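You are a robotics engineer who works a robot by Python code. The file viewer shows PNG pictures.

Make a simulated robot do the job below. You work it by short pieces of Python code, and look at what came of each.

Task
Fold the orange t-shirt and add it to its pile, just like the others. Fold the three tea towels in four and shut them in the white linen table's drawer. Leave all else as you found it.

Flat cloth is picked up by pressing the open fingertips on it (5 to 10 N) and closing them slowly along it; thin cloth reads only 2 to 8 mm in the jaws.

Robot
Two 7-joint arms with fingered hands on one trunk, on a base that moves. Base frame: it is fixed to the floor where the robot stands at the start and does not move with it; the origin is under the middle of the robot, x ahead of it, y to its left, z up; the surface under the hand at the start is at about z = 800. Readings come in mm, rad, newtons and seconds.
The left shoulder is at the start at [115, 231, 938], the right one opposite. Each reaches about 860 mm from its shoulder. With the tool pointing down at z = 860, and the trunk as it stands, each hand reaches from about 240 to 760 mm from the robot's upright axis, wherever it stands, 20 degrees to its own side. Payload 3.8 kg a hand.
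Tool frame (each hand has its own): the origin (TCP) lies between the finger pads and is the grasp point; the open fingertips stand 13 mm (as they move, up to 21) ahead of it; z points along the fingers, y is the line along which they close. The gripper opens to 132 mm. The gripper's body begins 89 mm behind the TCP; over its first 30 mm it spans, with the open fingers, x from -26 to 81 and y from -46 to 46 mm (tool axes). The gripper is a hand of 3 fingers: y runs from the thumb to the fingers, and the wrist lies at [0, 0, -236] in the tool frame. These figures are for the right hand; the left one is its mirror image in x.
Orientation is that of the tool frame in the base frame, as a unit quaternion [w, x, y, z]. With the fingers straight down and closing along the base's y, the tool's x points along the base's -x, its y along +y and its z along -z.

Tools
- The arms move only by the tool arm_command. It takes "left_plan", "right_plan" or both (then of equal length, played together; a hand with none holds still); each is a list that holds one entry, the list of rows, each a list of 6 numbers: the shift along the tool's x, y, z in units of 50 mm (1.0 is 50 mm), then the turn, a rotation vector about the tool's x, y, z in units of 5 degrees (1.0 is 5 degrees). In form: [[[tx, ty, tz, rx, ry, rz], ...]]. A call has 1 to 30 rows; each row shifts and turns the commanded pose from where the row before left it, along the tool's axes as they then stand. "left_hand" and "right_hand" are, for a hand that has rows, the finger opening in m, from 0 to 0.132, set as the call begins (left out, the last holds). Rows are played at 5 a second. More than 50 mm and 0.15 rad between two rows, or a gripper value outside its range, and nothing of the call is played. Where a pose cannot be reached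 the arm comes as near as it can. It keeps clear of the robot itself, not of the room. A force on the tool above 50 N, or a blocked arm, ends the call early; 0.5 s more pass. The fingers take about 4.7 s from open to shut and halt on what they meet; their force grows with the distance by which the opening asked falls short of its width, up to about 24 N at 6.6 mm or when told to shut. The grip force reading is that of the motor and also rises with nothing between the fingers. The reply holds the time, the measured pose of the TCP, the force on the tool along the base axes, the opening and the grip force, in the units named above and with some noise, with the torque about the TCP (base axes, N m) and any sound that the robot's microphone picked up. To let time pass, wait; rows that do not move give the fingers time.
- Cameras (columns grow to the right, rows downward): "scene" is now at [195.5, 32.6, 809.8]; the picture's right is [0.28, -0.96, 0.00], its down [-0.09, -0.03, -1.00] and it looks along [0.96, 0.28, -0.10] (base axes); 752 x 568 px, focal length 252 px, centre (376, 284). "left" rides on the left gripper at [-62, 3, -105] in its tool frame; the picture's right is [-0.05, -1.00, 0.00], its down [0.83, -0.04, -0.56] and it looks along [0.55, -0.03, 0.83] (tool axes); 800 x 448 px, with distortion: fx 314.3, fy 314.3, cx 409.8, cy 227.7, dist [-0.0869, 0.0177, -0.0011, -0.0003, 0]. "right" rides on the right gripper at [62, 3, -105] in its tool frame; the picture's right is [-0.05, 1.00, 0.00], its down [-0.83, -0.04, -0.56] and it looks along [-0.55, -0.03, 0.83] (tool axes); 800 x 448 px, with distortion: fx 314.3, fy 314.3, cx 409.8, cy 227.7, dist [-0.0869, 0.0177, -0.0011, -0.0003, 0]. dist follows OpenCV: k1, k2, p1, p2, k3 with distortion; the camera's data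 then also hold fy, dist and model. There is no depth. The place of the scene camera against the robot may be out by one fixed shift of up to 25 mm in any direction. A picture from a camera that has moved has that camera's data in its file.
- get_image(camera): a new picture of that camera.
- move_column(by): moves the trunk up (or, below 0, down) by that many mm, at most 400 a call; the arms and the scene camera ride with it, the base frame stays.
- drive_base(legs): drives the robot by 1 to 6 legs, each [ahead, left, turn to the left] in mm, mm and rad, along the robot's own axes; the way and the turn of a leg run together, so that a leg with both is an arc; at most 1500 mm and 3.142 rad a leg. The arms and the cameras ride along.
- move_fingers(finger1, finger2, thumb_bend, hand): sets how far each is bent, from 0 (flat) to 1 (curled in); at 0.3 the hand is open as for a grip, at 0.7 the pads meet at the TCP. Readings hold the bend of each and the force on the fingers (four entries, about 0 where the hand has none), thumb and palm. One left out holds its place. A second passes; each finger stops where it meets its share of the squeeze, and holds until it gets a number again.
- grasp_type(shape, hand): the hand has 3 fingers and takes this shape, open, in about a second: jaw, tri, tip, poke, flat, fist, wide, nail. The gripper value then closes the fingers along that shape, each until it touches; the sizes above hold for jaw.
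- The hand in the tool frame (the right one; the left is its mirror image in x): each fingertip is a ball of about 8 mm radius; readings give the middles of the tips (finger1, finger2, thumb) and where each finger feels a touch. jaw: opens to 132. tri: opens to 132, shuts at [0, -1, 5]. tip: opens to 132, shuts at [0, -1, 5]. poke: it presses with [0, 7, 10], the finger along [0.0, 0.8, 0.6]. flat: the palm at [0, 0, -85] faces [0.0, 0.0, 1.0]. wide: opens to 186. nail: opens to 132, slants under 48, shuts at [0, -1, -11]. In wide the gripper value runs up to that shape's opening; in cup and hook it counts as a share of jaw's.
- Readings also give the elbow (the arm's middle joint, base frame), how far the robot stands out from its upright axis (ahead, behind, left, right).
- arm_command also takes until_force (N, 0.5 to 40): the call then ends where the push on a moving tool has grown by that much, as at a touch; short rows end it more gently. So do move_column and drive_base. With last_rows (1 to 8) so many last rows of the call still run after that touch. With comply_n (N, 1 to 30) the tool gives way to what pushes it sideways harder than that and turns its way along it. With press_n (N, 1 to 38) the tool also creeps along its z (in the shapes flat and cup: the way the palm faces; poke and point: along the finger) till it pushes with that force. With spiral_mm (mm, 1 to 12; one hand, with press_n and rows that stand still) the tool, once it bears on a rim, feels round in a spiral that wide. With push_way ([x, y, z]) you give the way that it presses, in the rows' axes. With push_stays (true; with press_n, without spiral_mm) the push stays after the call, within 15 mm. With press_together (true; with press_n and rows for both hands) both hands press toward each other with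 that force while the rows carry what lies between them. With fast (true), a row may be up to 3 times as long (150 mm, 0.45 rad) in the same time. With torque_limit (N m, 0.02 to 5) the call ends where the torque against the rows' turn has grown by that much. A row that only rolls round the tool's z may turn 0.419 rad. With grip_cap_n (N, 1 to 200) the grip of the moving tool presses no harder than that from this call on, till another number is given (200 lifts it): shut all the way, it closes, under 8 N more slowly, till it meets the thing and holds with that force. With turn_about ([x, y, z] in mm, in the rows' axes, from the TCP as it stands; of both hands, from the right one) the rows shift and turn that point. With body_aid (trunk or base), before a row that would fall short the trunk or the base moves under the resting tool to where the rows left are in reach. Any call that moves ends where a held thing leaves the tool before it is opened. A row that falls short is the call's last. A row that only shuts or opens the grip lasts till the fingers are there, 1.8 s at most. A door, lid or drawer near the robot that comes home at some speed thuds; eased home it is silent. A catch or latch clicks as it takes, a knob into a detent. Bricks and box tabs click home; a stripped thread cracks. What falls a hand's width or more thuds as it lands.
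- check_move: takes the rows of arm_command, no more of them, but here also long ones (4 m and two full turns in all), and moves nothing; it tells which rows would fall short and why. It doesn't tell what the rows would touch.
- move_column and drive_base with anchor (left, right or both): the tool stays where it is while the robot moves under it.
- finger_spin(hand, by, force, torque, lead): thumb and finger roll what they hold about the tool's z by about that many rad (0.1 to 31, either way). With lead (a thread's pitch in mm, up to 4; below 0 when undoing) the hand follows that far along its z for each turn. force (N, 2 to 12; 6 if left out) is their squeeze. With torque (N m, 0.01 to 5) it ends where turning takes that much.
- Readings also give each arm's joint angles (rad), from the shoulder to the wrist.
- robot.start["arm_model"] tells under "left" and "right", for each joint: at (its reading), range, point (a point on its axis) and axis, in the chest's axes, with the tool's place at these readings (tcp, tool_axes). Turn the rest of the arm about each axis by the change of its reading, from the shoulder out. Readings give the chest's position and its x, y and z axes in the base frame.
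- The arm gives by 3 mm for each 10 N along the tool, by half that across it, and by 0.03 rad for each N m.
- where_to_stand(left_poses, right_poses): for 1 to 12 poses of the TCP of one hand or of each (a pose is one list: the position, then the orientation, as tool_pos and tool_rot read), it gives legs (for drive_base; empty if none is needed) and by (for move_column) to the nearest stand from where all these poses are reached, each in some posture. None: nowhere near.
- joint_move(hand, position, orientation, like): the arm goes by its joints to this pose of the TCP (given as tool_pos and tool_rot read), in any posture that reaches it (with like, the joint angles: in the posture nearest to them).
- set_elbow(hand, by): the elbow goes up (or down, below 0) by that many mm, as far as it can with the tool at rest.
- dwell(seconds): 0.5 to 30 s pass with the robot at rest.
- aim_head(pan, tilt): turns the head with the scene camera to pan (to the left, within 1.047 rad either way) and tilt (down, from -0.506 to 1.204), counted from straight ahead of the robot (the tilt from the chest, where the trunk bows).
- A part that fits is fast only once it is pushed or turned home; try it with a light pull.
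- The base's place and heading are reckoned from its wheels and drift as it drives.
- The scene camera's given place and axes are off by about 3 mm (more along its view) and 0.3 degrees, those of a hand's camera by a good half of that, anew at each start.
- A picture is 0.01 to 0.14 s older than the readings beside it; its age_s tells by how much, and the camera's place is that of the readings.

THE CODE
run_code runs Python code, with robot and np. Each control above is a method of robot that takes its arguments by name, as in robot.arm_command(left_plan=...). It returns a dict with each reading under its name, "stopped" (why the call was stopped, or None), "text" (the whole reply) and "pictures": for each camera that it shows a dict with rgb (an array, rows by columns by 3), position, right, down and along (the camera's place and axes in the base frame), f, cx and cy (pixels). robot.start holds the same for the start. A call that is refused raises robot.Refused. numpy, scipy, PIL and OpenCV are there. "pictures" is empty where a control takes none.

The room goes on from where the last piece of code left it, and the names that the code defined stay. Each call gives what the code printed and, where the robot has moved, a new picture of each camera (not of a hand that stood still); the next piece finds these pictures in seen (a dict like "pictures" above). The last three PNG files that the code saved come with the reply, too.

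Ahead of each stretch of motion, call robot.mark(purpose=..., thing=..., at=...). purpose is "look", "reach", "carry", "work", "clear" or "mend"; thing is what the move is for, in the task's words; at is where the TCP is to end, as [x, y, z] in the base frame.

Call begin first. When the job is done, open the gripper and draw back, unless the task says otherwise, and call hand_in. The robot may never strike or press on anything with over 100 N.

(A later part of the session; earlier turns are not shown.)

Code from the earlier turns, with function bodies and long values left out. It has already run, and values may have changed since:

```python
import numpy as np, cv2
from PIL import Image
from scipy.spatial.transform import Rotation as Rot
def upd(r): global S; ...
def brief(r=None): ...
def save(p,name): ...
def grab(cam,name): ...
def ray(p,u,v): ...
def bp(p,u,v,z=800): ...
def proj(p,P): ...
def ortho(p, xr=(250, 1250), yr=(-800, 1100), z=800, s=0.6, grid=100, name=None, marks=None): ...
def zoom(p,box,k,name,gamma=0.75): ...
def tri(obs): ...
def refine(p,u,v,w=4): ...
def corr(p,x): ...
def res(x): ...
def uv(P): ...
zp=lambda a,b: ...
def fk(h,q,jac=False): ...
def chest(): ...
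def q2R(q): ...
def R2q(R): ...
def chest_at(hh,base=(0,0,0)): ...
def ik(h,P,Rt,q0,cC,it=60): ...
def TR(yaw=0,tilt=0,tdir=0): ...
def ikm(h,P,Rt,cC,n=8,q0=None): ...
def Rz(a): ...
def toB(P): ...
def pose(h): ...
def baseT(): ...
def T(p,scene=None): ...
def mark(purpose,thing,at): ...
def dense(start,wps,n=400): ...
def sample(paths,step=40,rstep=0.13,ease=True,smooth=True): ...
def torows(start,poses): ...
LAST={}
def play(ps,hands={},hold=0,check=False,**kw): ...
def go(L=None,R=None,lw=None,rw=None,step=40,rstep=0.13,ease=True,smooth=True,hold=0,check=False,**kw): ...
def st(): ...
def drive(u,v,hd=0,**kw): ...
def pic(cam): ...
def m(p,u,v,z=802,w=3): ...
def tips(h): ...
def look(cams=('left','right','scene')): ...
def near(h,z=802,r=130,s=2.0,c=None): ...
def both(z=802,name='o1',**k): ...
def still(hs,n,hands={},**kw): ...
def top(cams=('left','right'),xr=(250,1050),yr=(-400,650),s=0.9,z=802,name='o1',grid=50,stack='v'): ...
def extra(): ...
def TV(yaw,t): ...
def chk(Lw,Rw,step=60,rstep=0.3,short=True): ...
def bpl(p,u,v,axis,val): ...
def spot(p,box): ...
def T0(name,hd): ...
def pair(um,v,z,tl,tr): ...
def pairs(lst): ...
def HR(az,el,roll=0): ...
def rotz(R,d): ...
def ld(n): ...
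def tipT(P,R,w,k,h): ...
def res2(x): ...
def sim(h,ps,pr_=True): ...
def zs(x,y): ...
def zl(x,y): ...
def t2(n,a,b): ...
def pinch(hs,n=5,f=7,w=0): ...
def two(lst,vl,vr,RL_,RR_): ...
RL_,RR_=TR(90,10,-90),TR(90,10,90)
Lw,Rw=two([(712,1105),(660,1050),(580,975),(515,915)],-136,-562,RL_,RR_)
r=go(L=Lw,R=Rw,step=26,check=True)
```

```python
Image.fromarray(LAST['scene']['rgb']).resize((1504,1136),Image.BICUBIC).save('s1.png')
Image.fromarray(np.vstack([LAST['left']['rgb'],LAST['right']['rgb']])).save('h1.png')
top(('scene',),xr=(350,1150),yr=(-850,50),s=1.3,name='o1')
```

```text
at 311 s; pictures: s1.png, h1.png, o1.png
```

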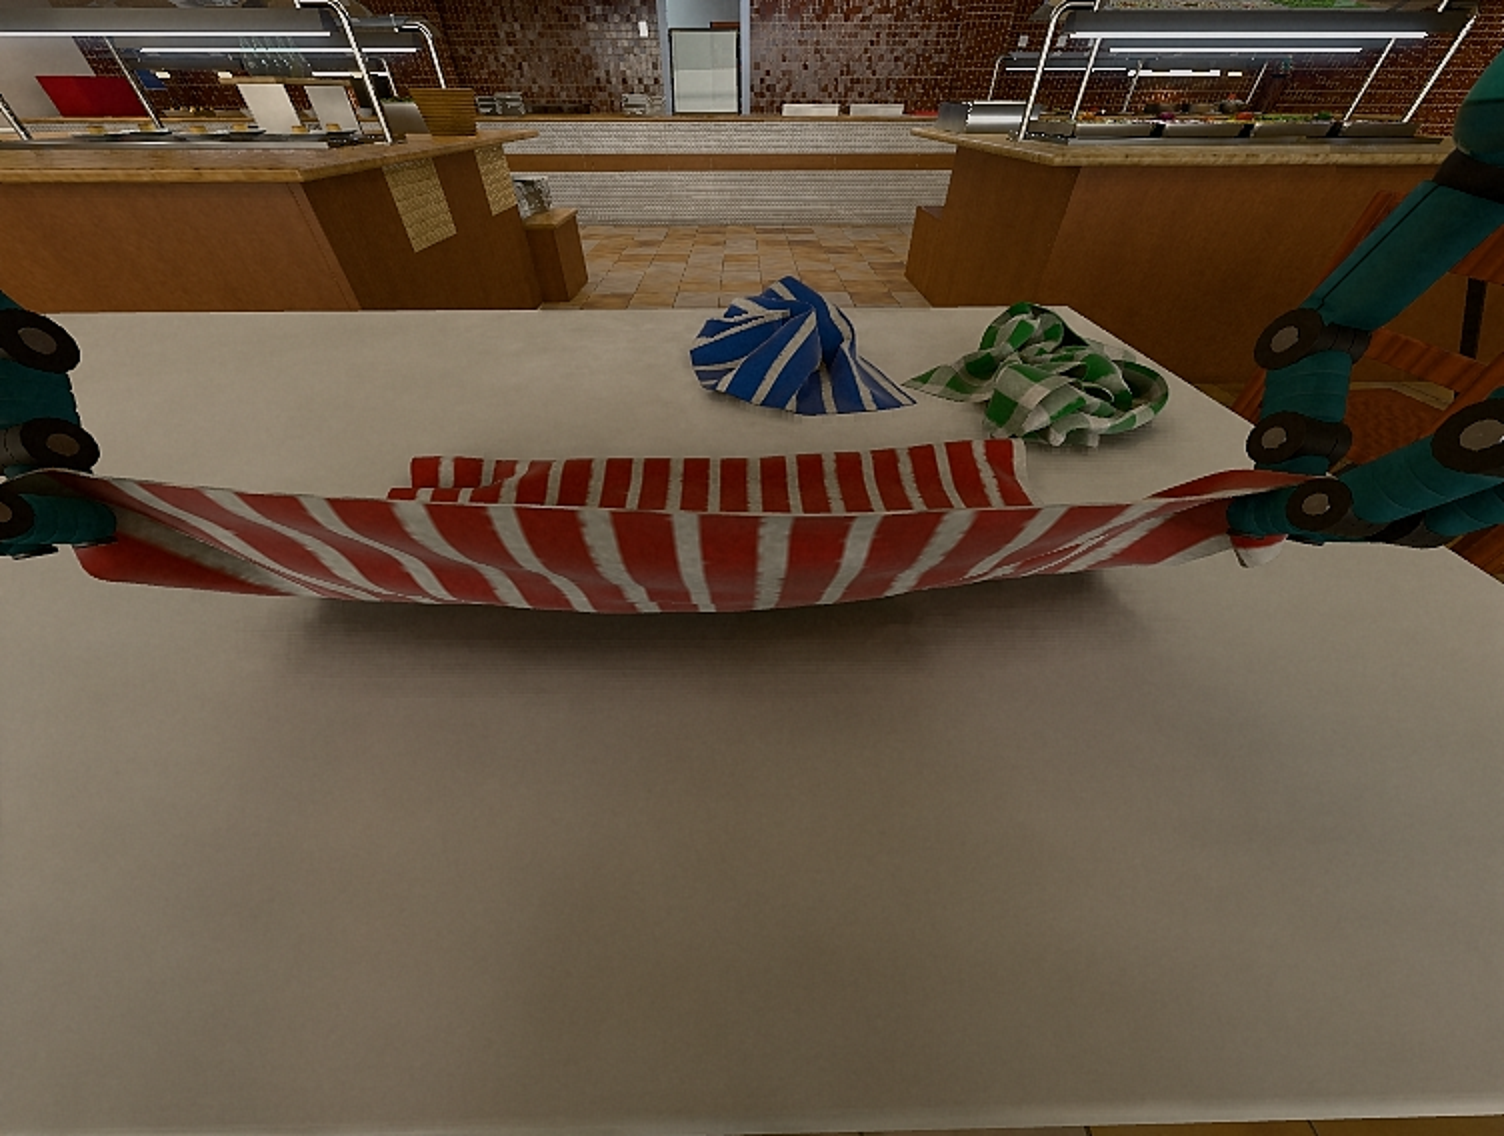

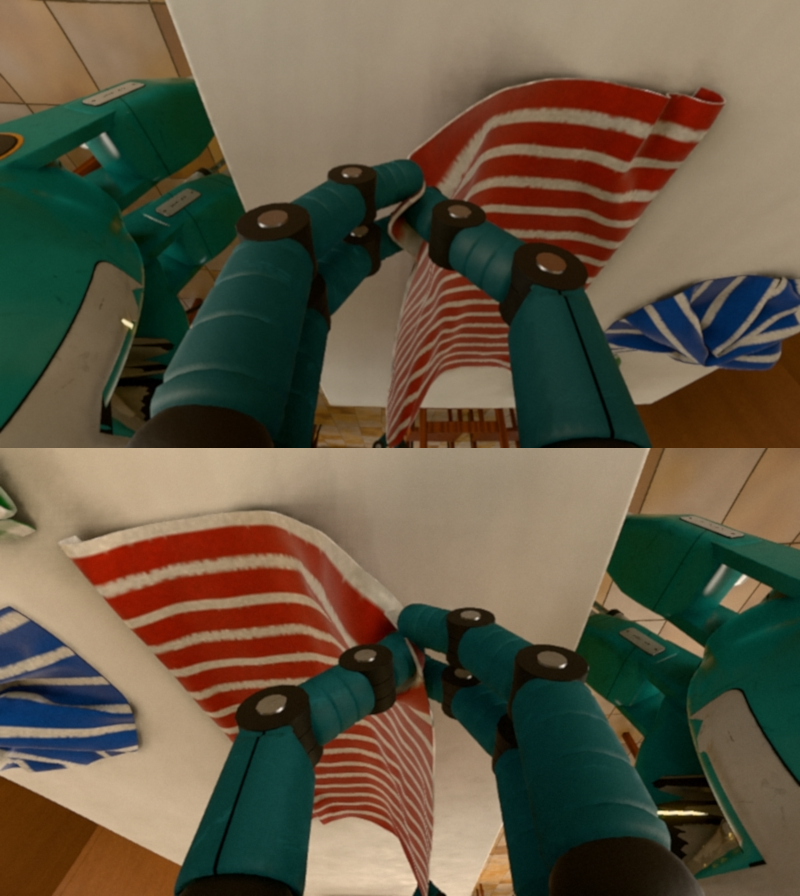

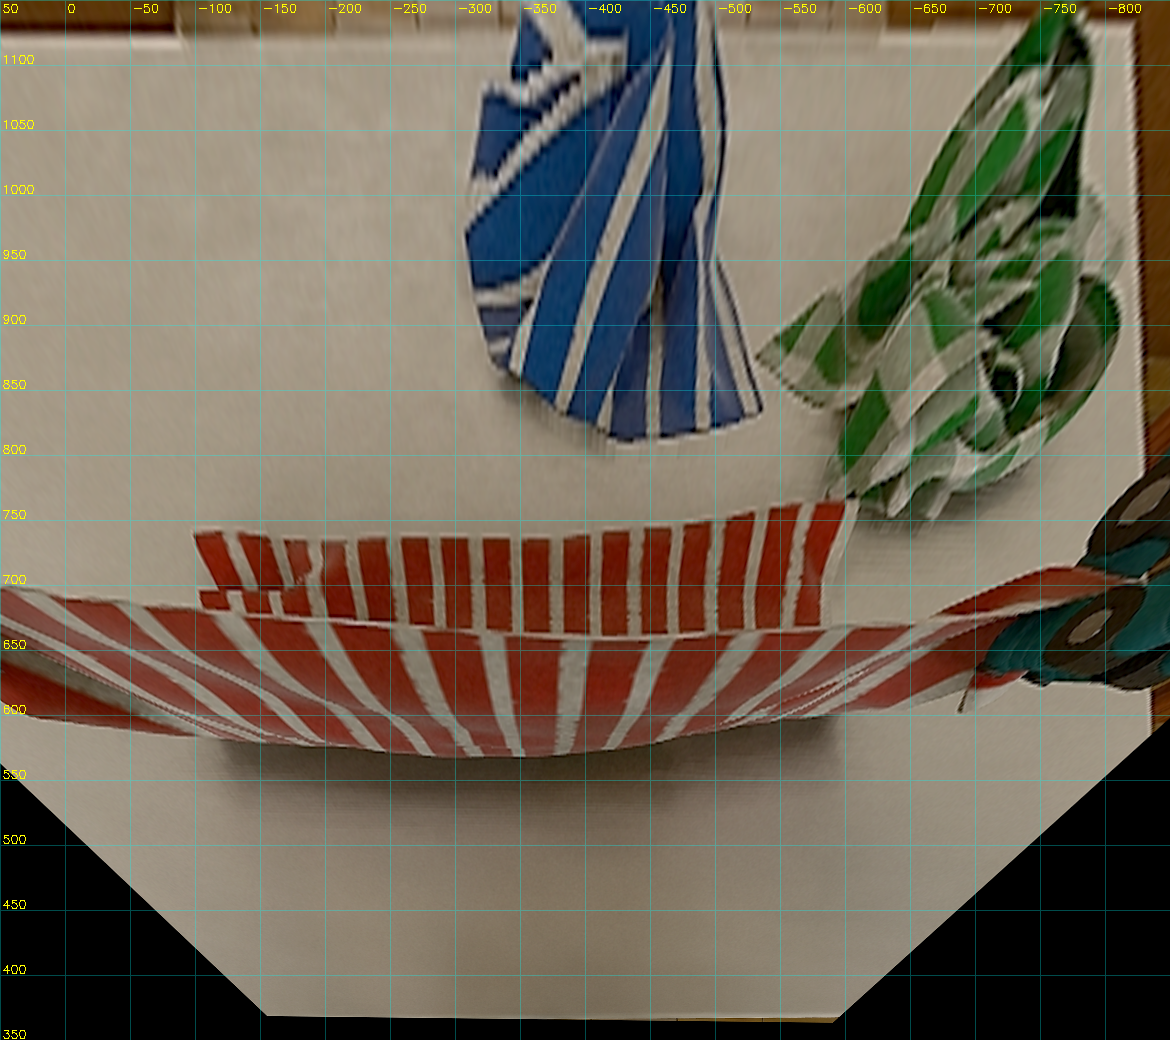

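```python
a=zoom(LAST['left'],(560,40,760,190),5,'z1')
b=zoom(LAST['scene'],(170,200,330,270),7,'z2')
c=zoom(LAST['right'],(30,40,230,190),5,'z3')
```

```text
at 311 s; pictures: z1.png, z2.png, z3.png
```

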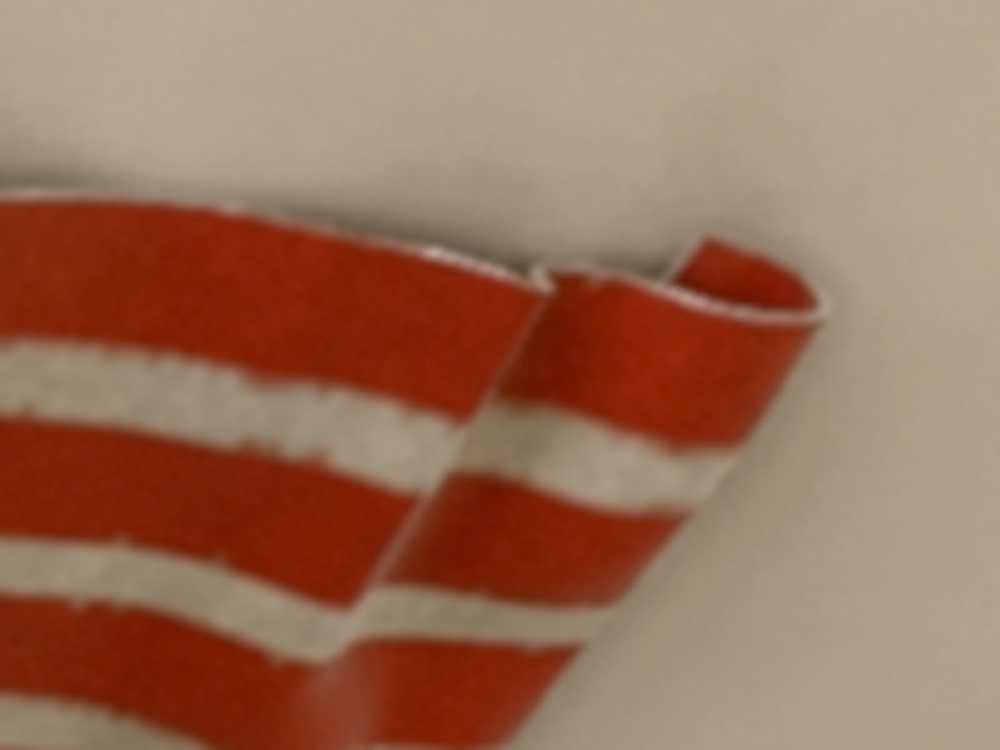

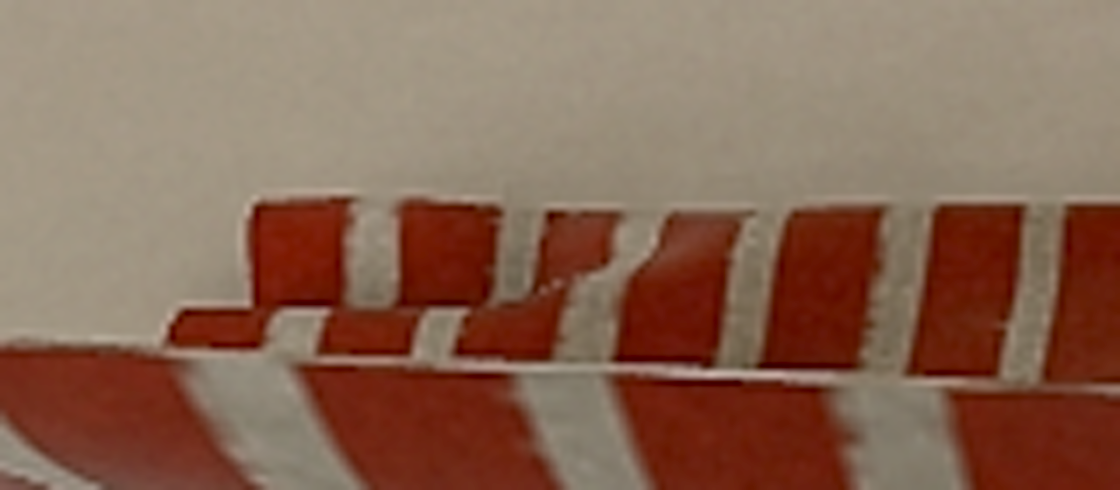

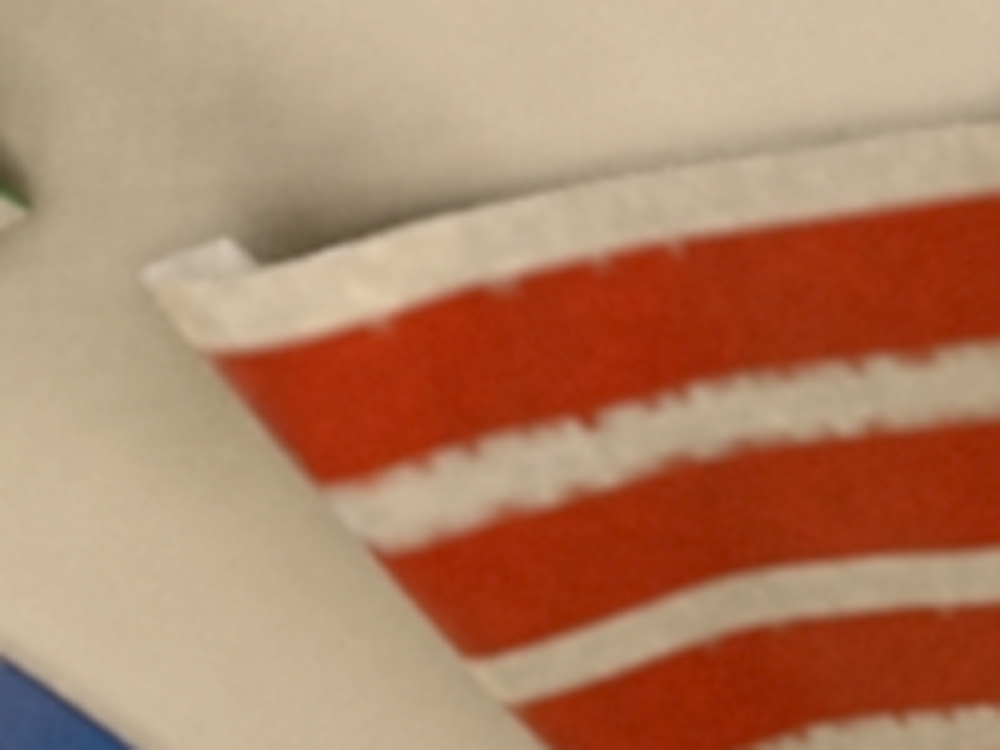

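```python
RL_=TR(90,10,-90); RR_=TR(90,10,90)
Lw,Rw=two([(410,895)],-137.7,-562.3,RL_,RR_)
go(L=Lw,R=Rw,step=25,check=True)
mark('work','red tea towel',[410,-138,895])
go(L=Lw,R=Rw,step=25); st(); extra()
look()
Image.fromarray(np.vstack([LAST['left']['rgb'],LAST['right']['rgb']])).save('h1.png')
Image.fromarray(LAST['scene']['rgb']).resize((1504,1136),Image.BICUBIC).save('s1.png')
```

```text
6 rows; left hand would fall short: row 5 (row 5: joint 4 at its end (1 is at the shoulder); short by 8.0 mm and 0.0 rad; another posture of the arm reaches the last pose; with body_aid the robot looks for a place from which the rows are in reach)
right hand would fall short: row 6 (row 6: joint 3, 4 at its end (1 is at the shoulder); short by 11.0 mm and 0.0 rad; another posture of the arm reaches the last pose; with body_aid the robot looks for a place from which the rows are in reach)
left fingertips at the last pose, as now bent (base frame): [[420.0, -70.0, 888.0], [424.0, -94.0, 891.0], [430.0, -81.0, 890.0]]
right fingertips at the last pose, as now bent (base frame): [[480.0, -514.0, 888.0], [477.0, -490.0, 890.0], [485.0, -501.0, 891.0]]
  off left [18.8  1.1  3.6] 0.005
  off right [10.1  0.2  1.8] 0.007
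t 312.6 base [ 1.59177e+02 -3.59394e+02 -1.40000e-02] h 260.0 stopped None sound None
  left [ 428.8 -136.6  898.6] yaw 90 z [-0.   -0.17 -0.98] F [-0.2 -0.1  0.1] w 0.0 gf 24.1 q [ 0.7   1.41 -0.7   2.51 -1.71  1.39  1.24] elb z 1143.0
  right [ 420.1 -562.1  896.8] yaw 90 z [ 0.    0.17 -0.99] F [ 0.2  0.5 -0.5] w 0.0 gf 23.7 q [ 2.27  1.14 -2.56  2.51 -1.82  0.49  1.59] elb z 1368.0
   >> left hand out of reach, approached as far as the arm can: row 5 (row 5: joint 4 at its end (1 is at the shoulder); short by 8.0 mm and 0.0 rad)
   >> stops so far: 1
at 313 s; pictures: scene, right, left, h1.png, s1.png
```

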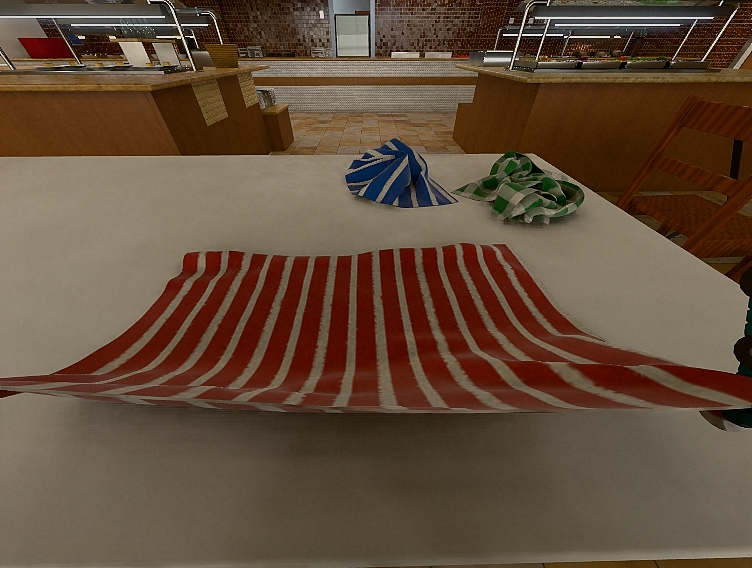

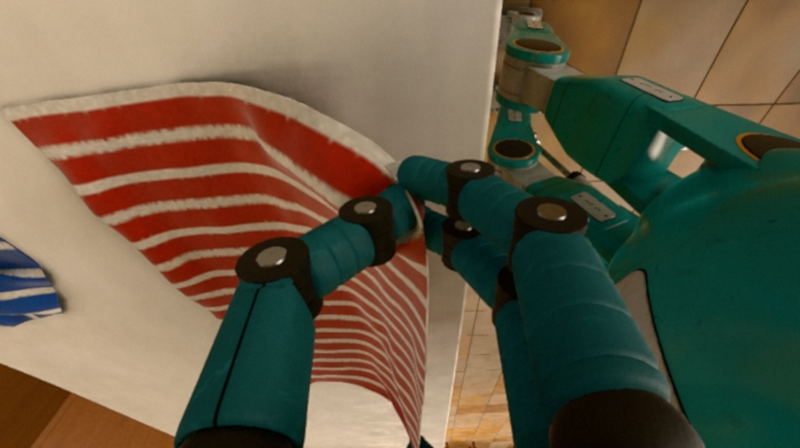

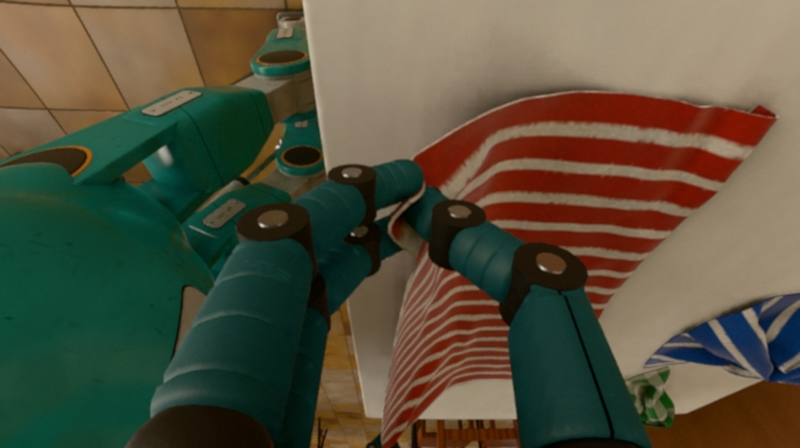

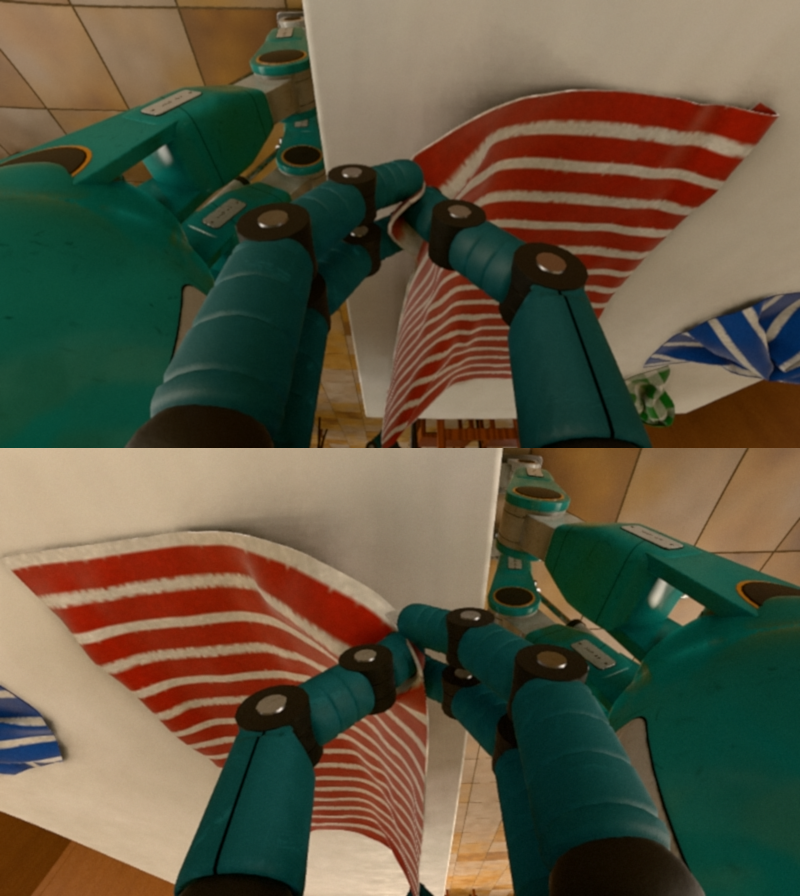

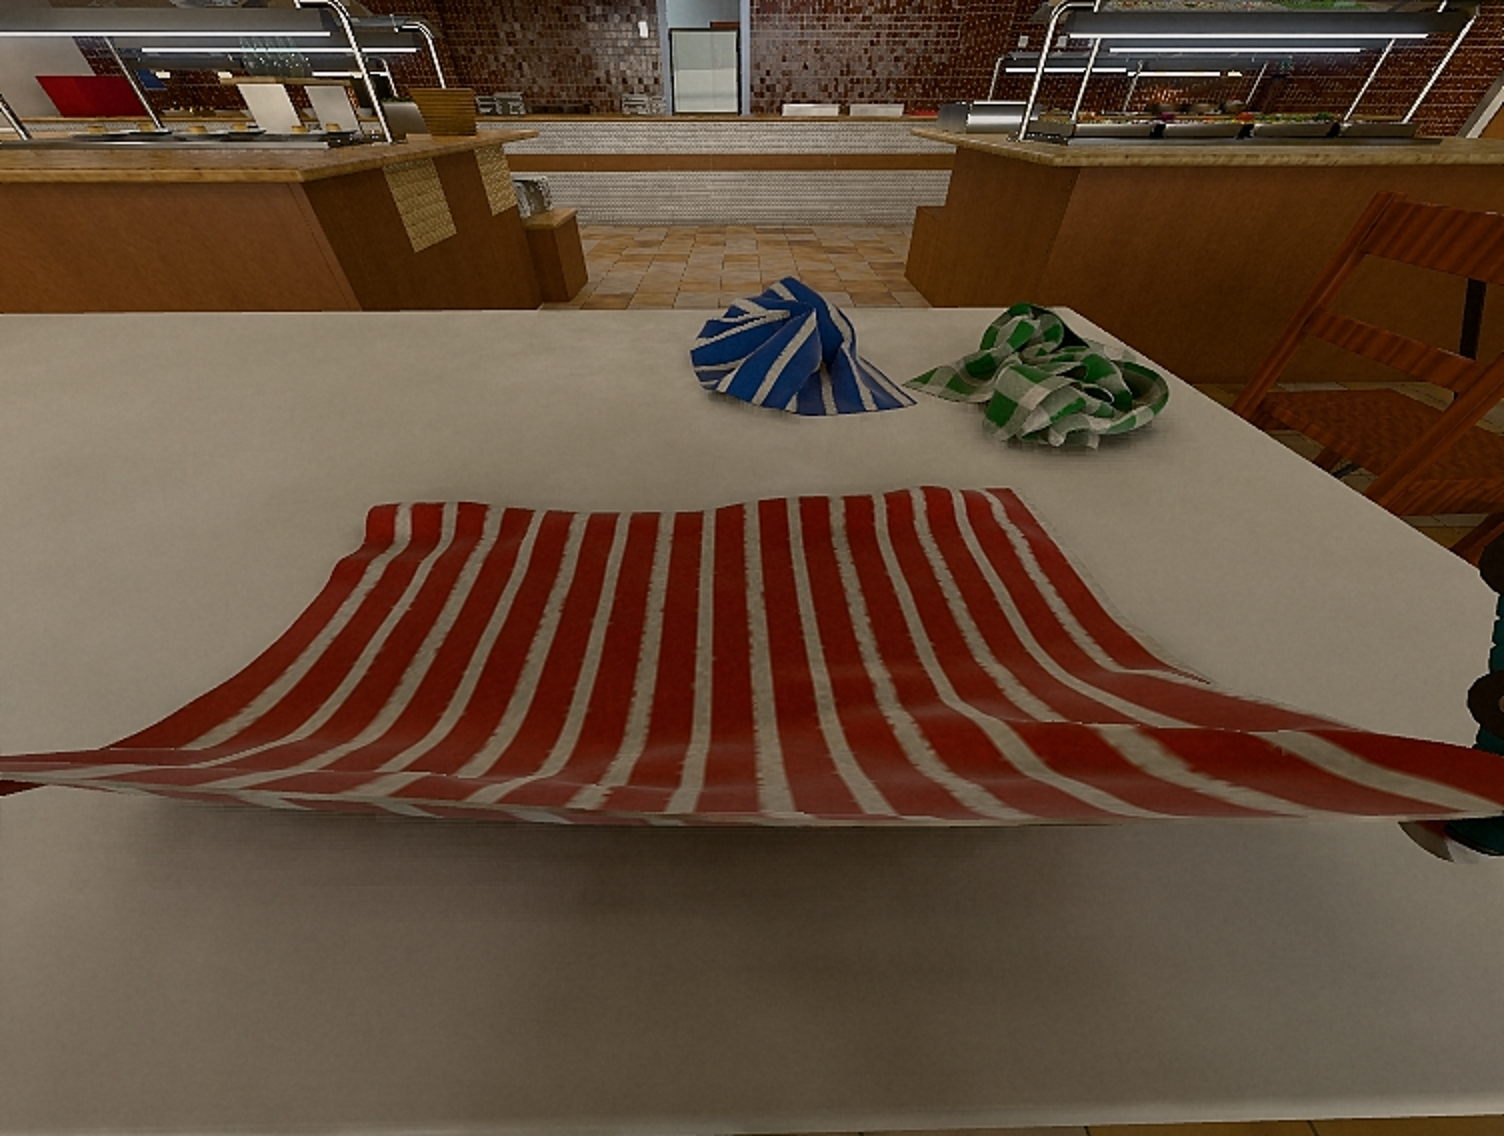

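```python
mark('work','red tea towel',[384,-137,898])
b=baseT(); drive(b[0]-45,b[1],b[2]); st(); extra()
look()
top(('scene',),xr=(350,850),yr=(-750,50),s=1.5,name='o1')
a=zoom(LAST['left'],(600,40,800,220),4,'z1')
```

```text
t 314.5 base [ 1.17987e+02 -3.62478e+02 -2.00000e-02] h 260.0 stopped None sound None
  left [ 385.2 -136.5  898.3] yaw 90 z [-0.   -0.17 -0.99] F [-0.2 -0.2  0.1] w 0.0 gf 23.4 q [ 0.7   1.41 -0.7   2.51 -1.71  1.39  1.24] elb z 1143.0
  right [ 376.5 -562.3  896.6] yaw 90 z [ 0.    0.17 -0.99] F [ 0.3  0.4 -0.7] w 0.0 gf 23.9 q [ 2.27  1.14 -2.56  2.51 -1.81  0.49  1.58] elb z 1367.9
   >> stops so far: 1
at 314 s; pictures: scene, right, left, o1.png, z1.png
```

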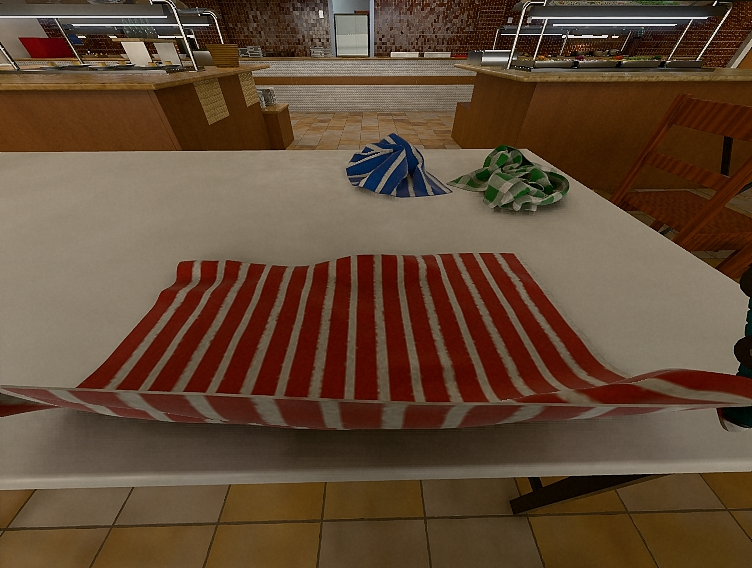

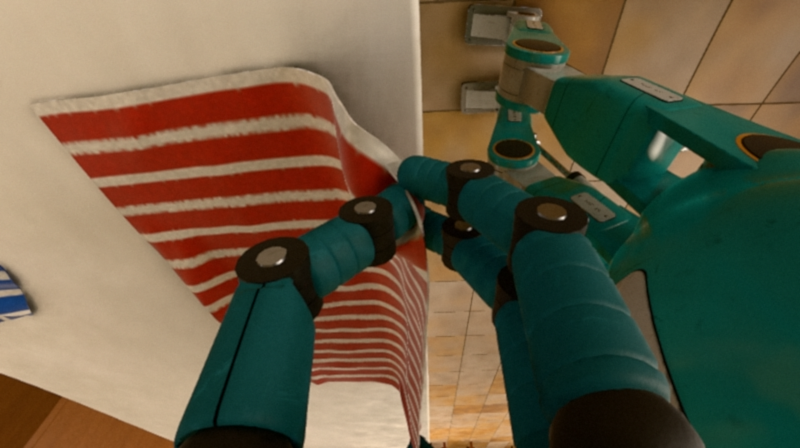

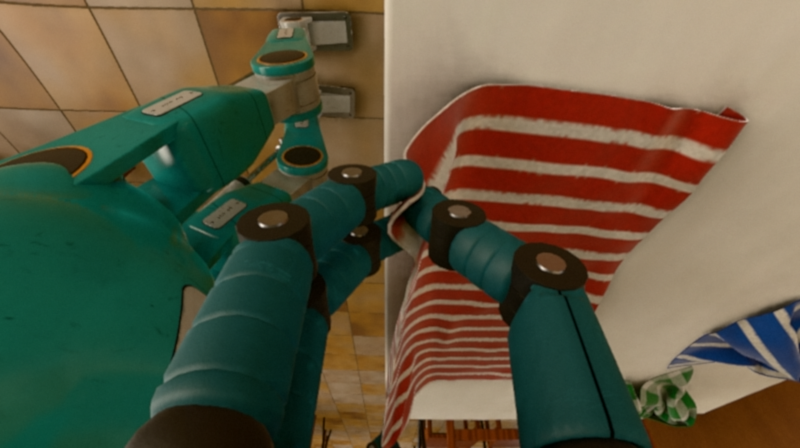

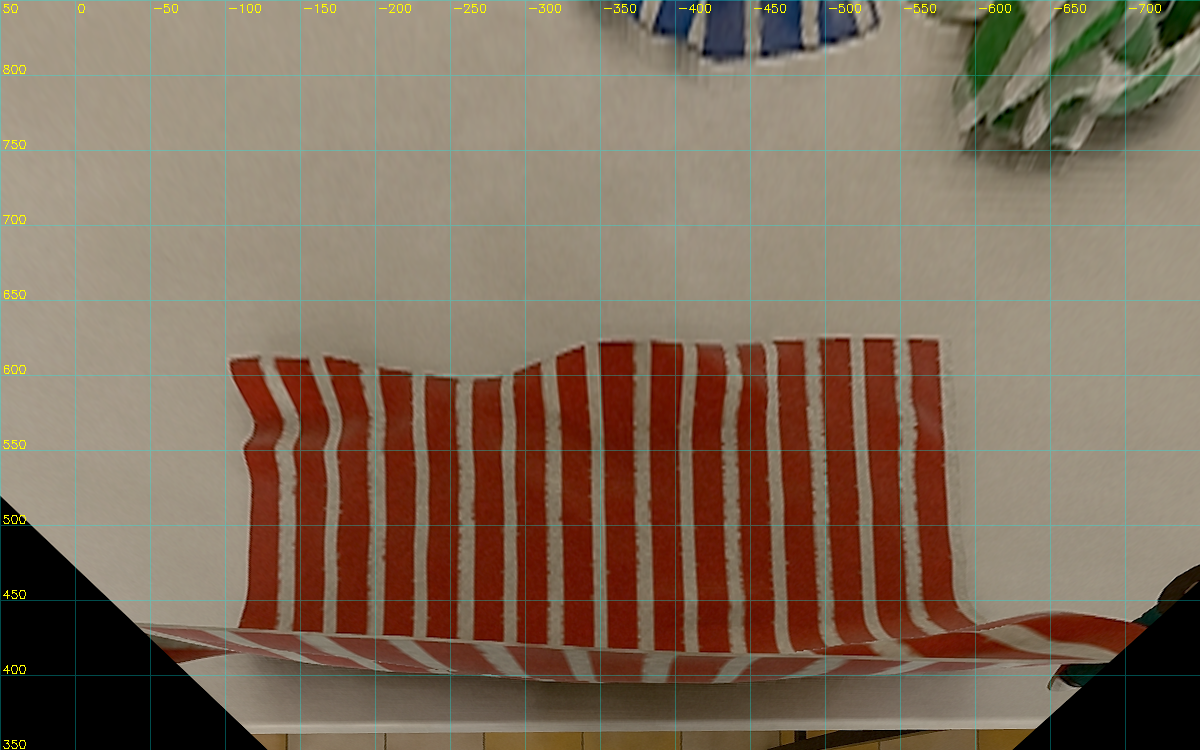

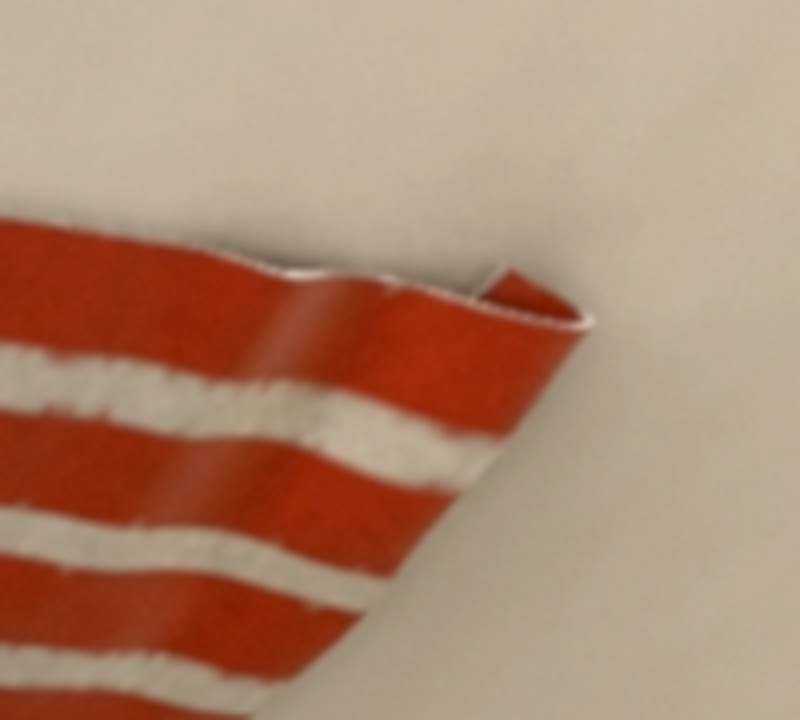

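```python
def tryg(L=None,R=None,**kw):
    r=go(L=L,R=R,check=True,**{k:v for k,v in kw.items() if k in('step','rstep','ease','smooth')})
    if 'fall short' in r['text']: print('NOT RUN'); return None
    return go(L=L,R=R,**kw)
Lw,Rw=two([(500,985),(620,1095),(690,1128)],-137.3,-562.3,RL_,RR_)
mark('mend','red tea towel',[690,-137,1128])
r=tryg(L=Lw,R=Rw,step=35,hold=2); st(); extra()
look()
Image.fromarray(LAST['scene']['rgb']).resize((1504,1136),Image.BICUBIC).save('s1.png')
```

```text
13 rows; every row is in reach
left fingertips at the last pose, as now bent (base frame): [[696.0, -33.0, 1121.0], [701.0, -57.0, 1124.0], [707.0, -44.0, 1123.0]]
right fingertips at the last pose, as now bent (base frame): [[756.0, -476.0, 1122.0], [754.0, -452.0, 1124.0], [761.0, -463.0, 1125.0]]
t 317.7 base [ 1.17776e+02 -3.62550e+02 -2.00000e-02] h 260.0 stopped None sound None
  left [ 689.3 -137.8 1127.2] yaw 90 z [-0.   -0.17 -0.99] F [-0.4  0.1  0.2] w 0.0 gf 24.5 q [ 1.69  0.94 -0.97  1.07 -1.45  1.85  0.58] elb z 1254.1
  right [ 688.2 -562.2 1128.1] yaw 90 z [ 0.    0.17 -0.99] F [ 0.2  0.1 -1. ] w 0.0 gf 23.8 q [ 2.12  0.88 -1.89  1.01 -0.81  1.48  0.42] elb z 1349.0
   >> stops so far: 1
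at 318 s; pictures: scene, right, left, s1.png
```

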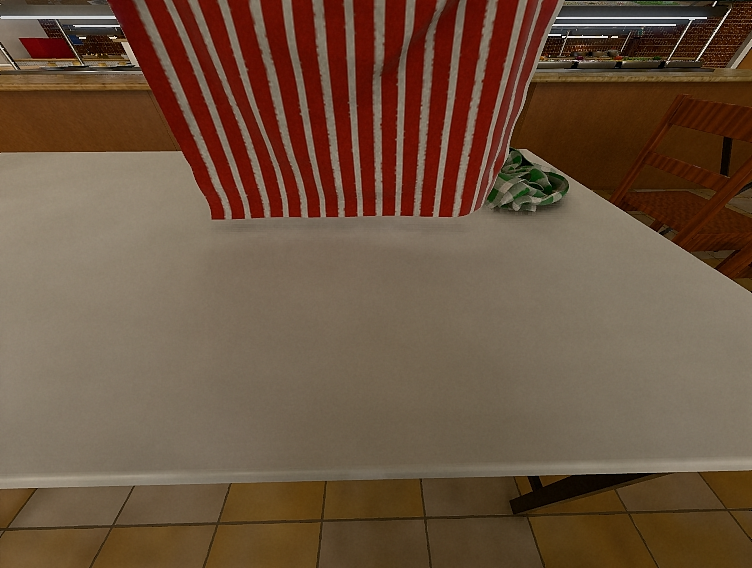

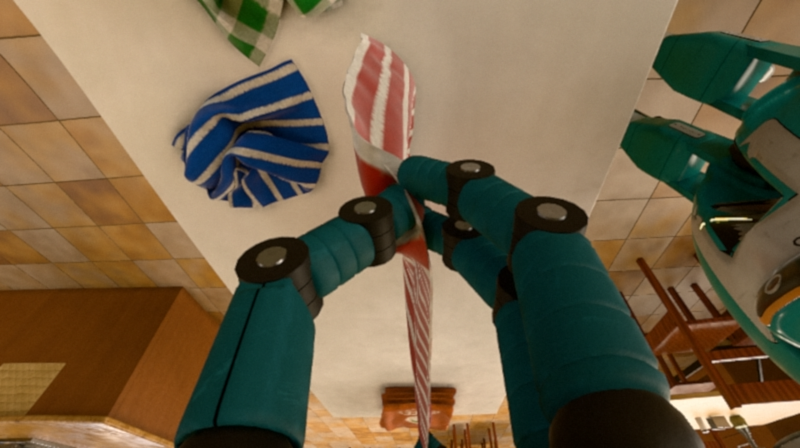

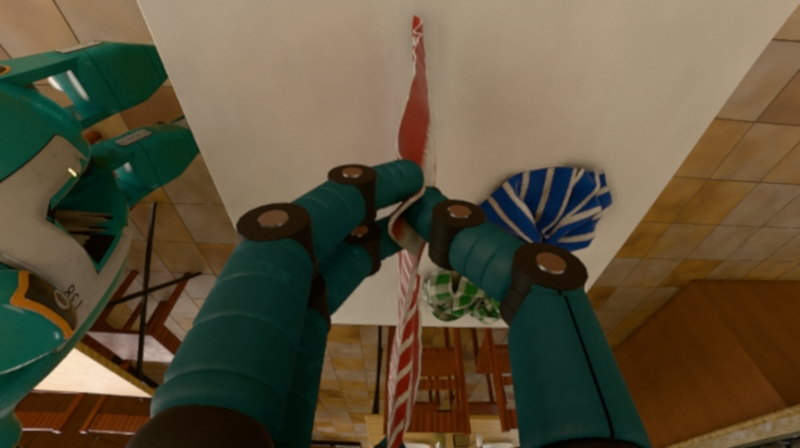

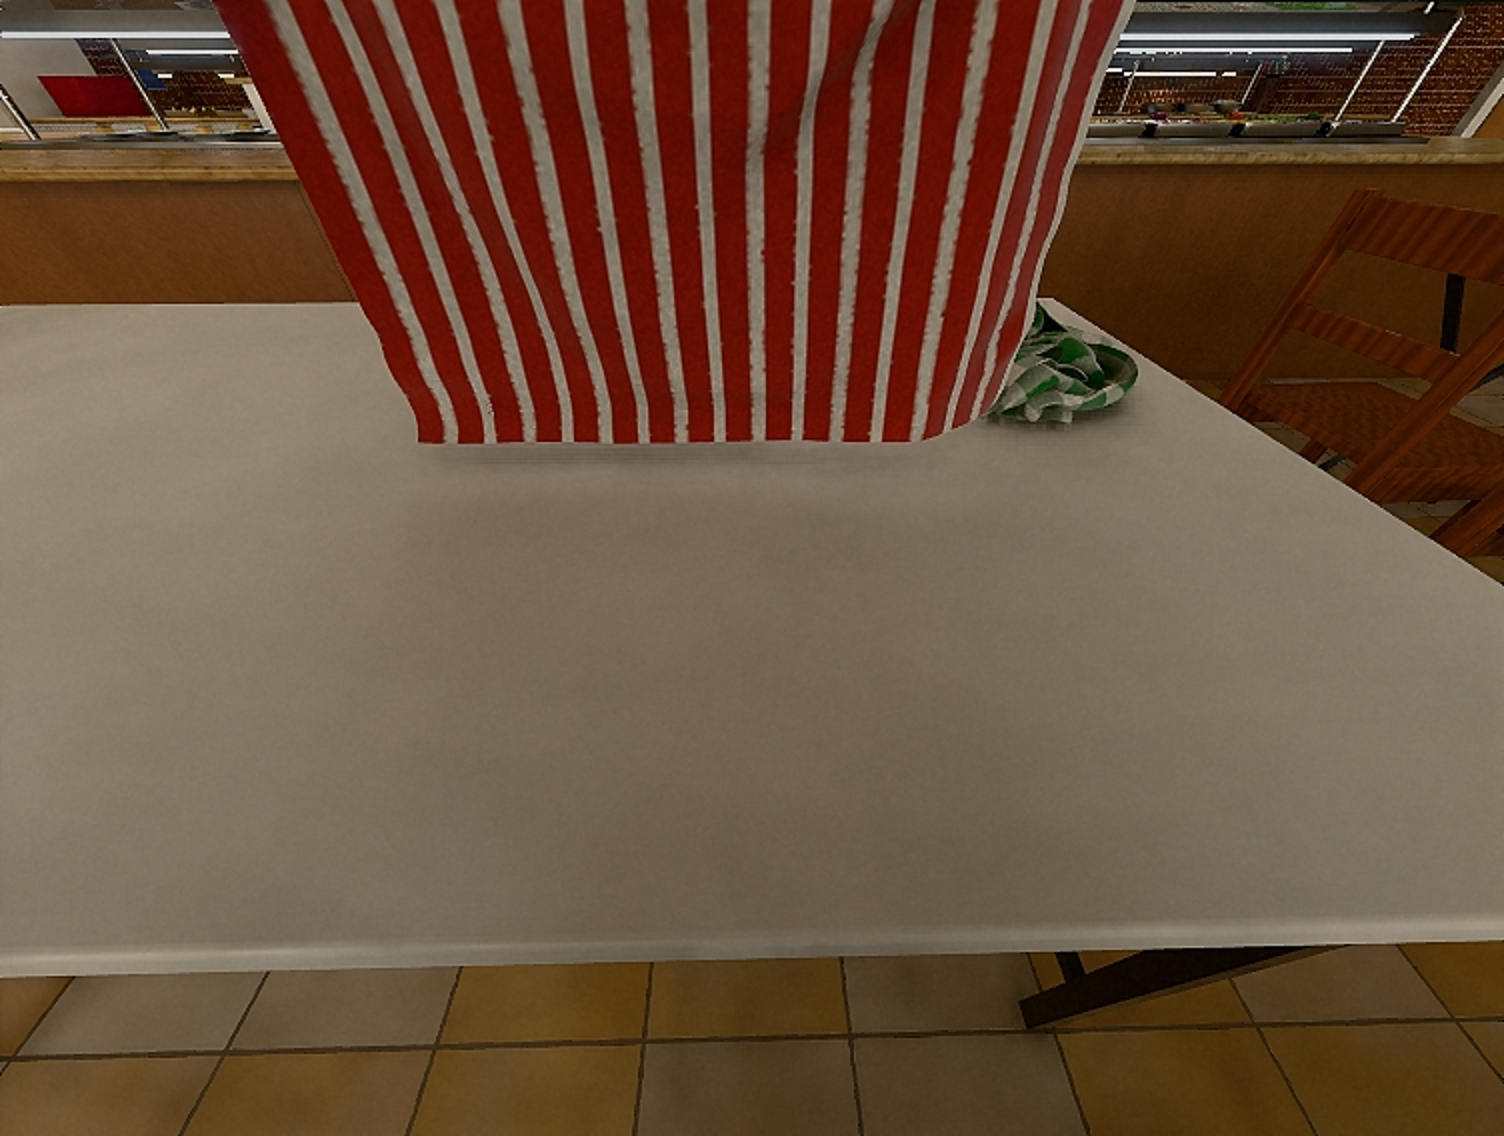

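```python
print(tri([(LAST['scene'],209.5,220.5),(LAST['left'],417,16)]))
print(tri([(LAST['scene'],493,206),(LAST['right'],363,35)]))
for x in (209.5,300,380,455): print(bpl(LAST['scene'],x,220.5,0,690))
```

```text
(array([ 692.10173585, -116.87100608,  820.26330065]), [array([ 2.1, -0.9]), array([-1.7, -2.7])])
(array([ 732.55439875, -571.14090235,  824.27716962]), [array([-4.3, -2.1]), array([ 3.1, -6.9])])
[ 690. -114.  820.]
[ 690. -257.  819.]
[ 690. -384.  818.]
[ 690. -505.  817.]
at 318 s; pictures: none, as the robot has not moved
```

```python
Lw,Rw=two([(674,1114),(625,1098),(565,1060),(495,998),(420,925)],-137.3,-562.3,RL_,RR_)
mark('work','red tea towel',[420,-137,925])
r=tryg(L=Lw,R=Rw,step=[16,20,28,32,32],hold=1); st(); extra()
look()
top(('scene',),xr=(350,850),yr=(-750,50),s=1.5,name='o1')
```

```text
14 rows; every row is in reach
left fingertips at the last pose, as now bent (base frame): [[429.0, -69.0, 919.0], [434.0, -93.0, 922.0], [440.0, -80.0, 921.0]]
right fingertips at the last pose, as now bent (base frame): [[490.0, -512.0, 919.0], [488.0, -488.0, 921.0], [496.0, -500.0, 922.0]]
t 322.0 base [ 1.17776e+02 -3.62550e+02 -2.00000e-02] h 260.0 stopped None sound None
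  left [ 420.2 -137.6  925.3] yaw 90 z [ 0.   -0.17 -0.98] F [-0.2  0.   0.3] w 0.0 gf 23.9 q [ 1.01  1.47 -0.94  2.41 -1.58  1.31  1.19] elb z 1190.0
  right [ 420.5 -562.5  924.8] yaw 90 z [-0.    0.18 -0.98] F [ 0.   0.1 -0.4] w 0.0 gf 23.8 q [ 2.06  1.34 -2.16  2.38 -1.49  0.79  1.24] elb z 1327.2
   >> stops so far: 1
at 322 s; pictures: scene, right, left, o1.png
```

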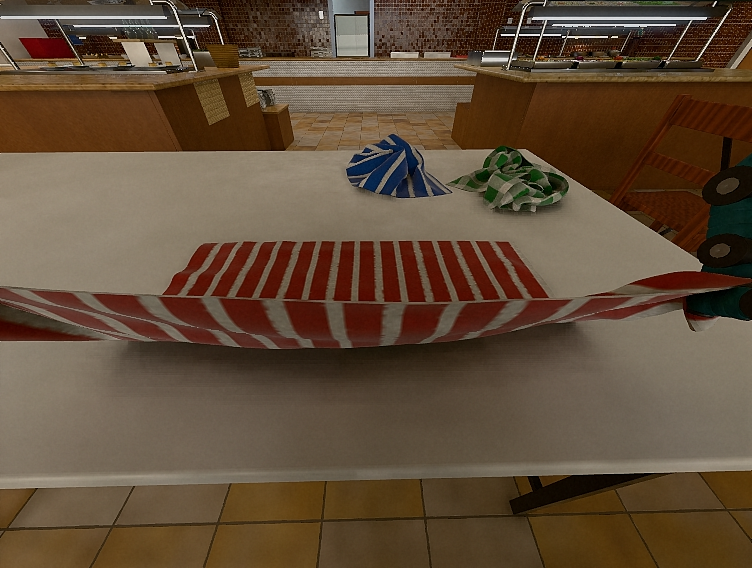

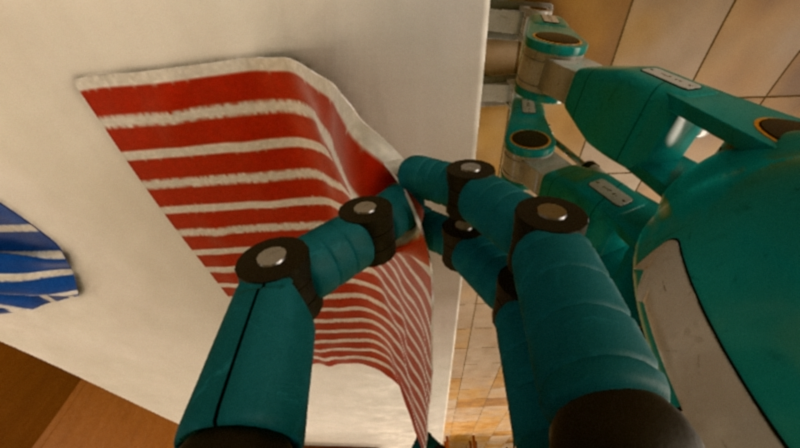

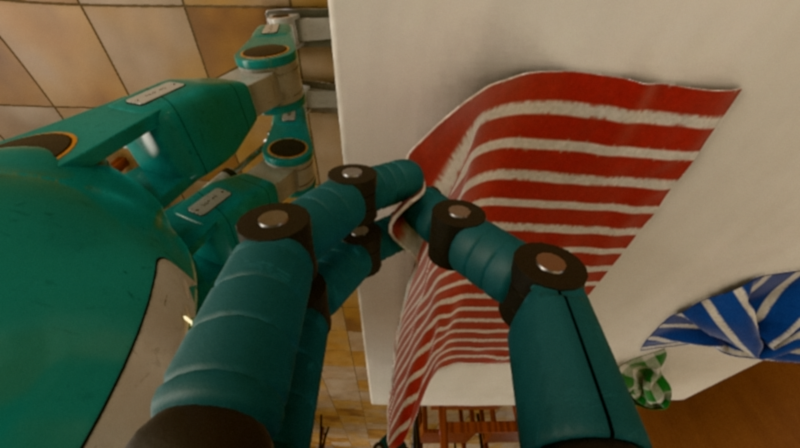

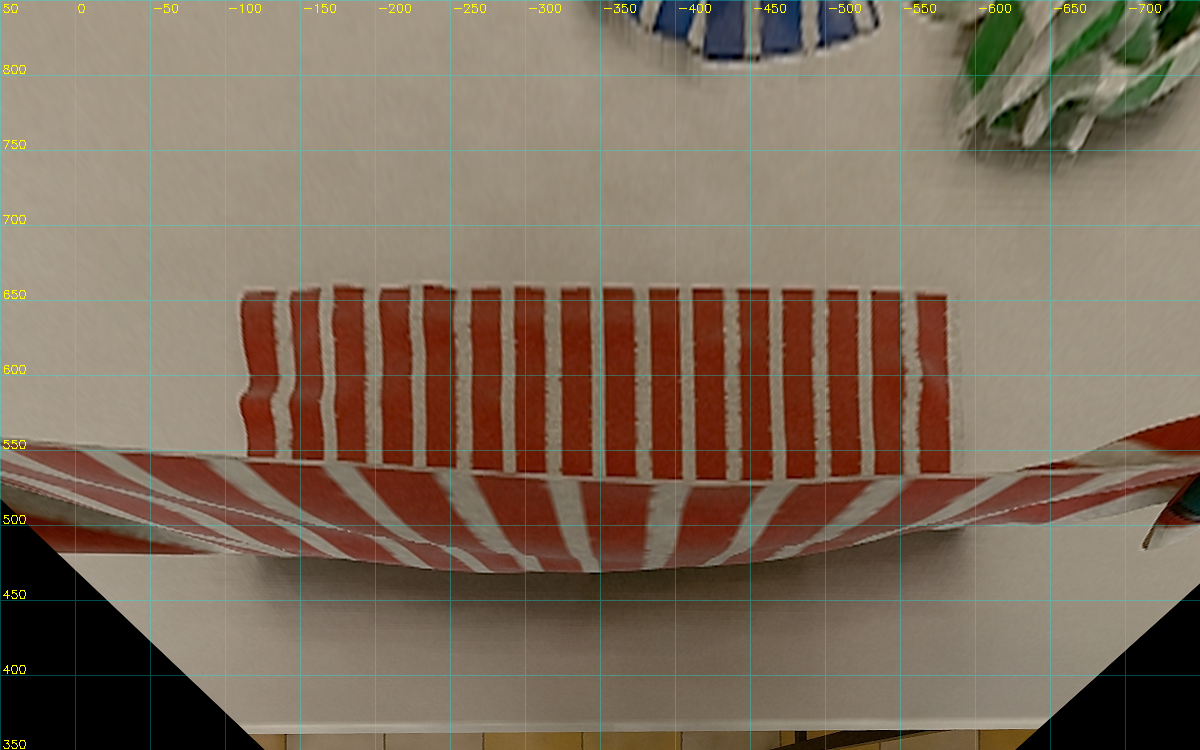

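```python
print(m(LAST['left'],741,89,w=0),m(LAST['right'],76,78,w=0))
def tiltu(R,deg): # lean fingers toward -u (toward me) by deg
    return Rot.from_rotvec([0,np.radians(deg),0]).as_matrix()@R
print(tiltu(RL_,25)[:,2])
def arc(pts,vl,vr,RL,RR): return [([u,vl,z],tiltu(RL,t)) for u,z,t in pts],[([u,vr,z],tiltu(RR,t)) for u,z,t in pts]
for T_ in (20,30):
    Lw,Rw=arc([(480,936,0.2*T_),(550,925,0.5*T_),(608,880,0.8*T_),(637,832,T_)],-137.3,-562.3,RL_,RR_)
    go(L=Lw,R=Rw,step=30,check=True)
```

```text
[ 654. -116.] [ 647. -590.]
[-0.41619774 -0.17364818 -0.89253894]
10 rows; every row is in reach
left fingertips at the last pose, as now bent (base frame): [[642.0, -40.0, 827.0], [648.0, -63.0, 829.0], [653.0, -50.0, 826.0]]
right fingertips at the last pose, as now bent (base frame): [[703.0, -484.0, 827.0], [702.0, -460.0, 830.0], [709.0, -472.0, 828.0]]
10 rows; right hand would fall short: row 10 (row 10: the arm is stretched; short by 9.0 mm and 0.017 rad; the last pose is in reach with the trunk moved by -100.0 mm; with body_aid the robot looks for a place from which the rows are in reach)
left fingertips at the last pose, as now bent (base frame): [[641.0, -40.0, 828.0], [648.0, -63.0, 830.0], [651.0, -50.0, 825.0]]
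right fingertips at the last pose, as now bent (base frame): [[702.0, -484.0, 828.0], [701.0, -460.0, 831.0], [708.0, -472.0, 828.0]]
at 322 s; pictures: scene
```

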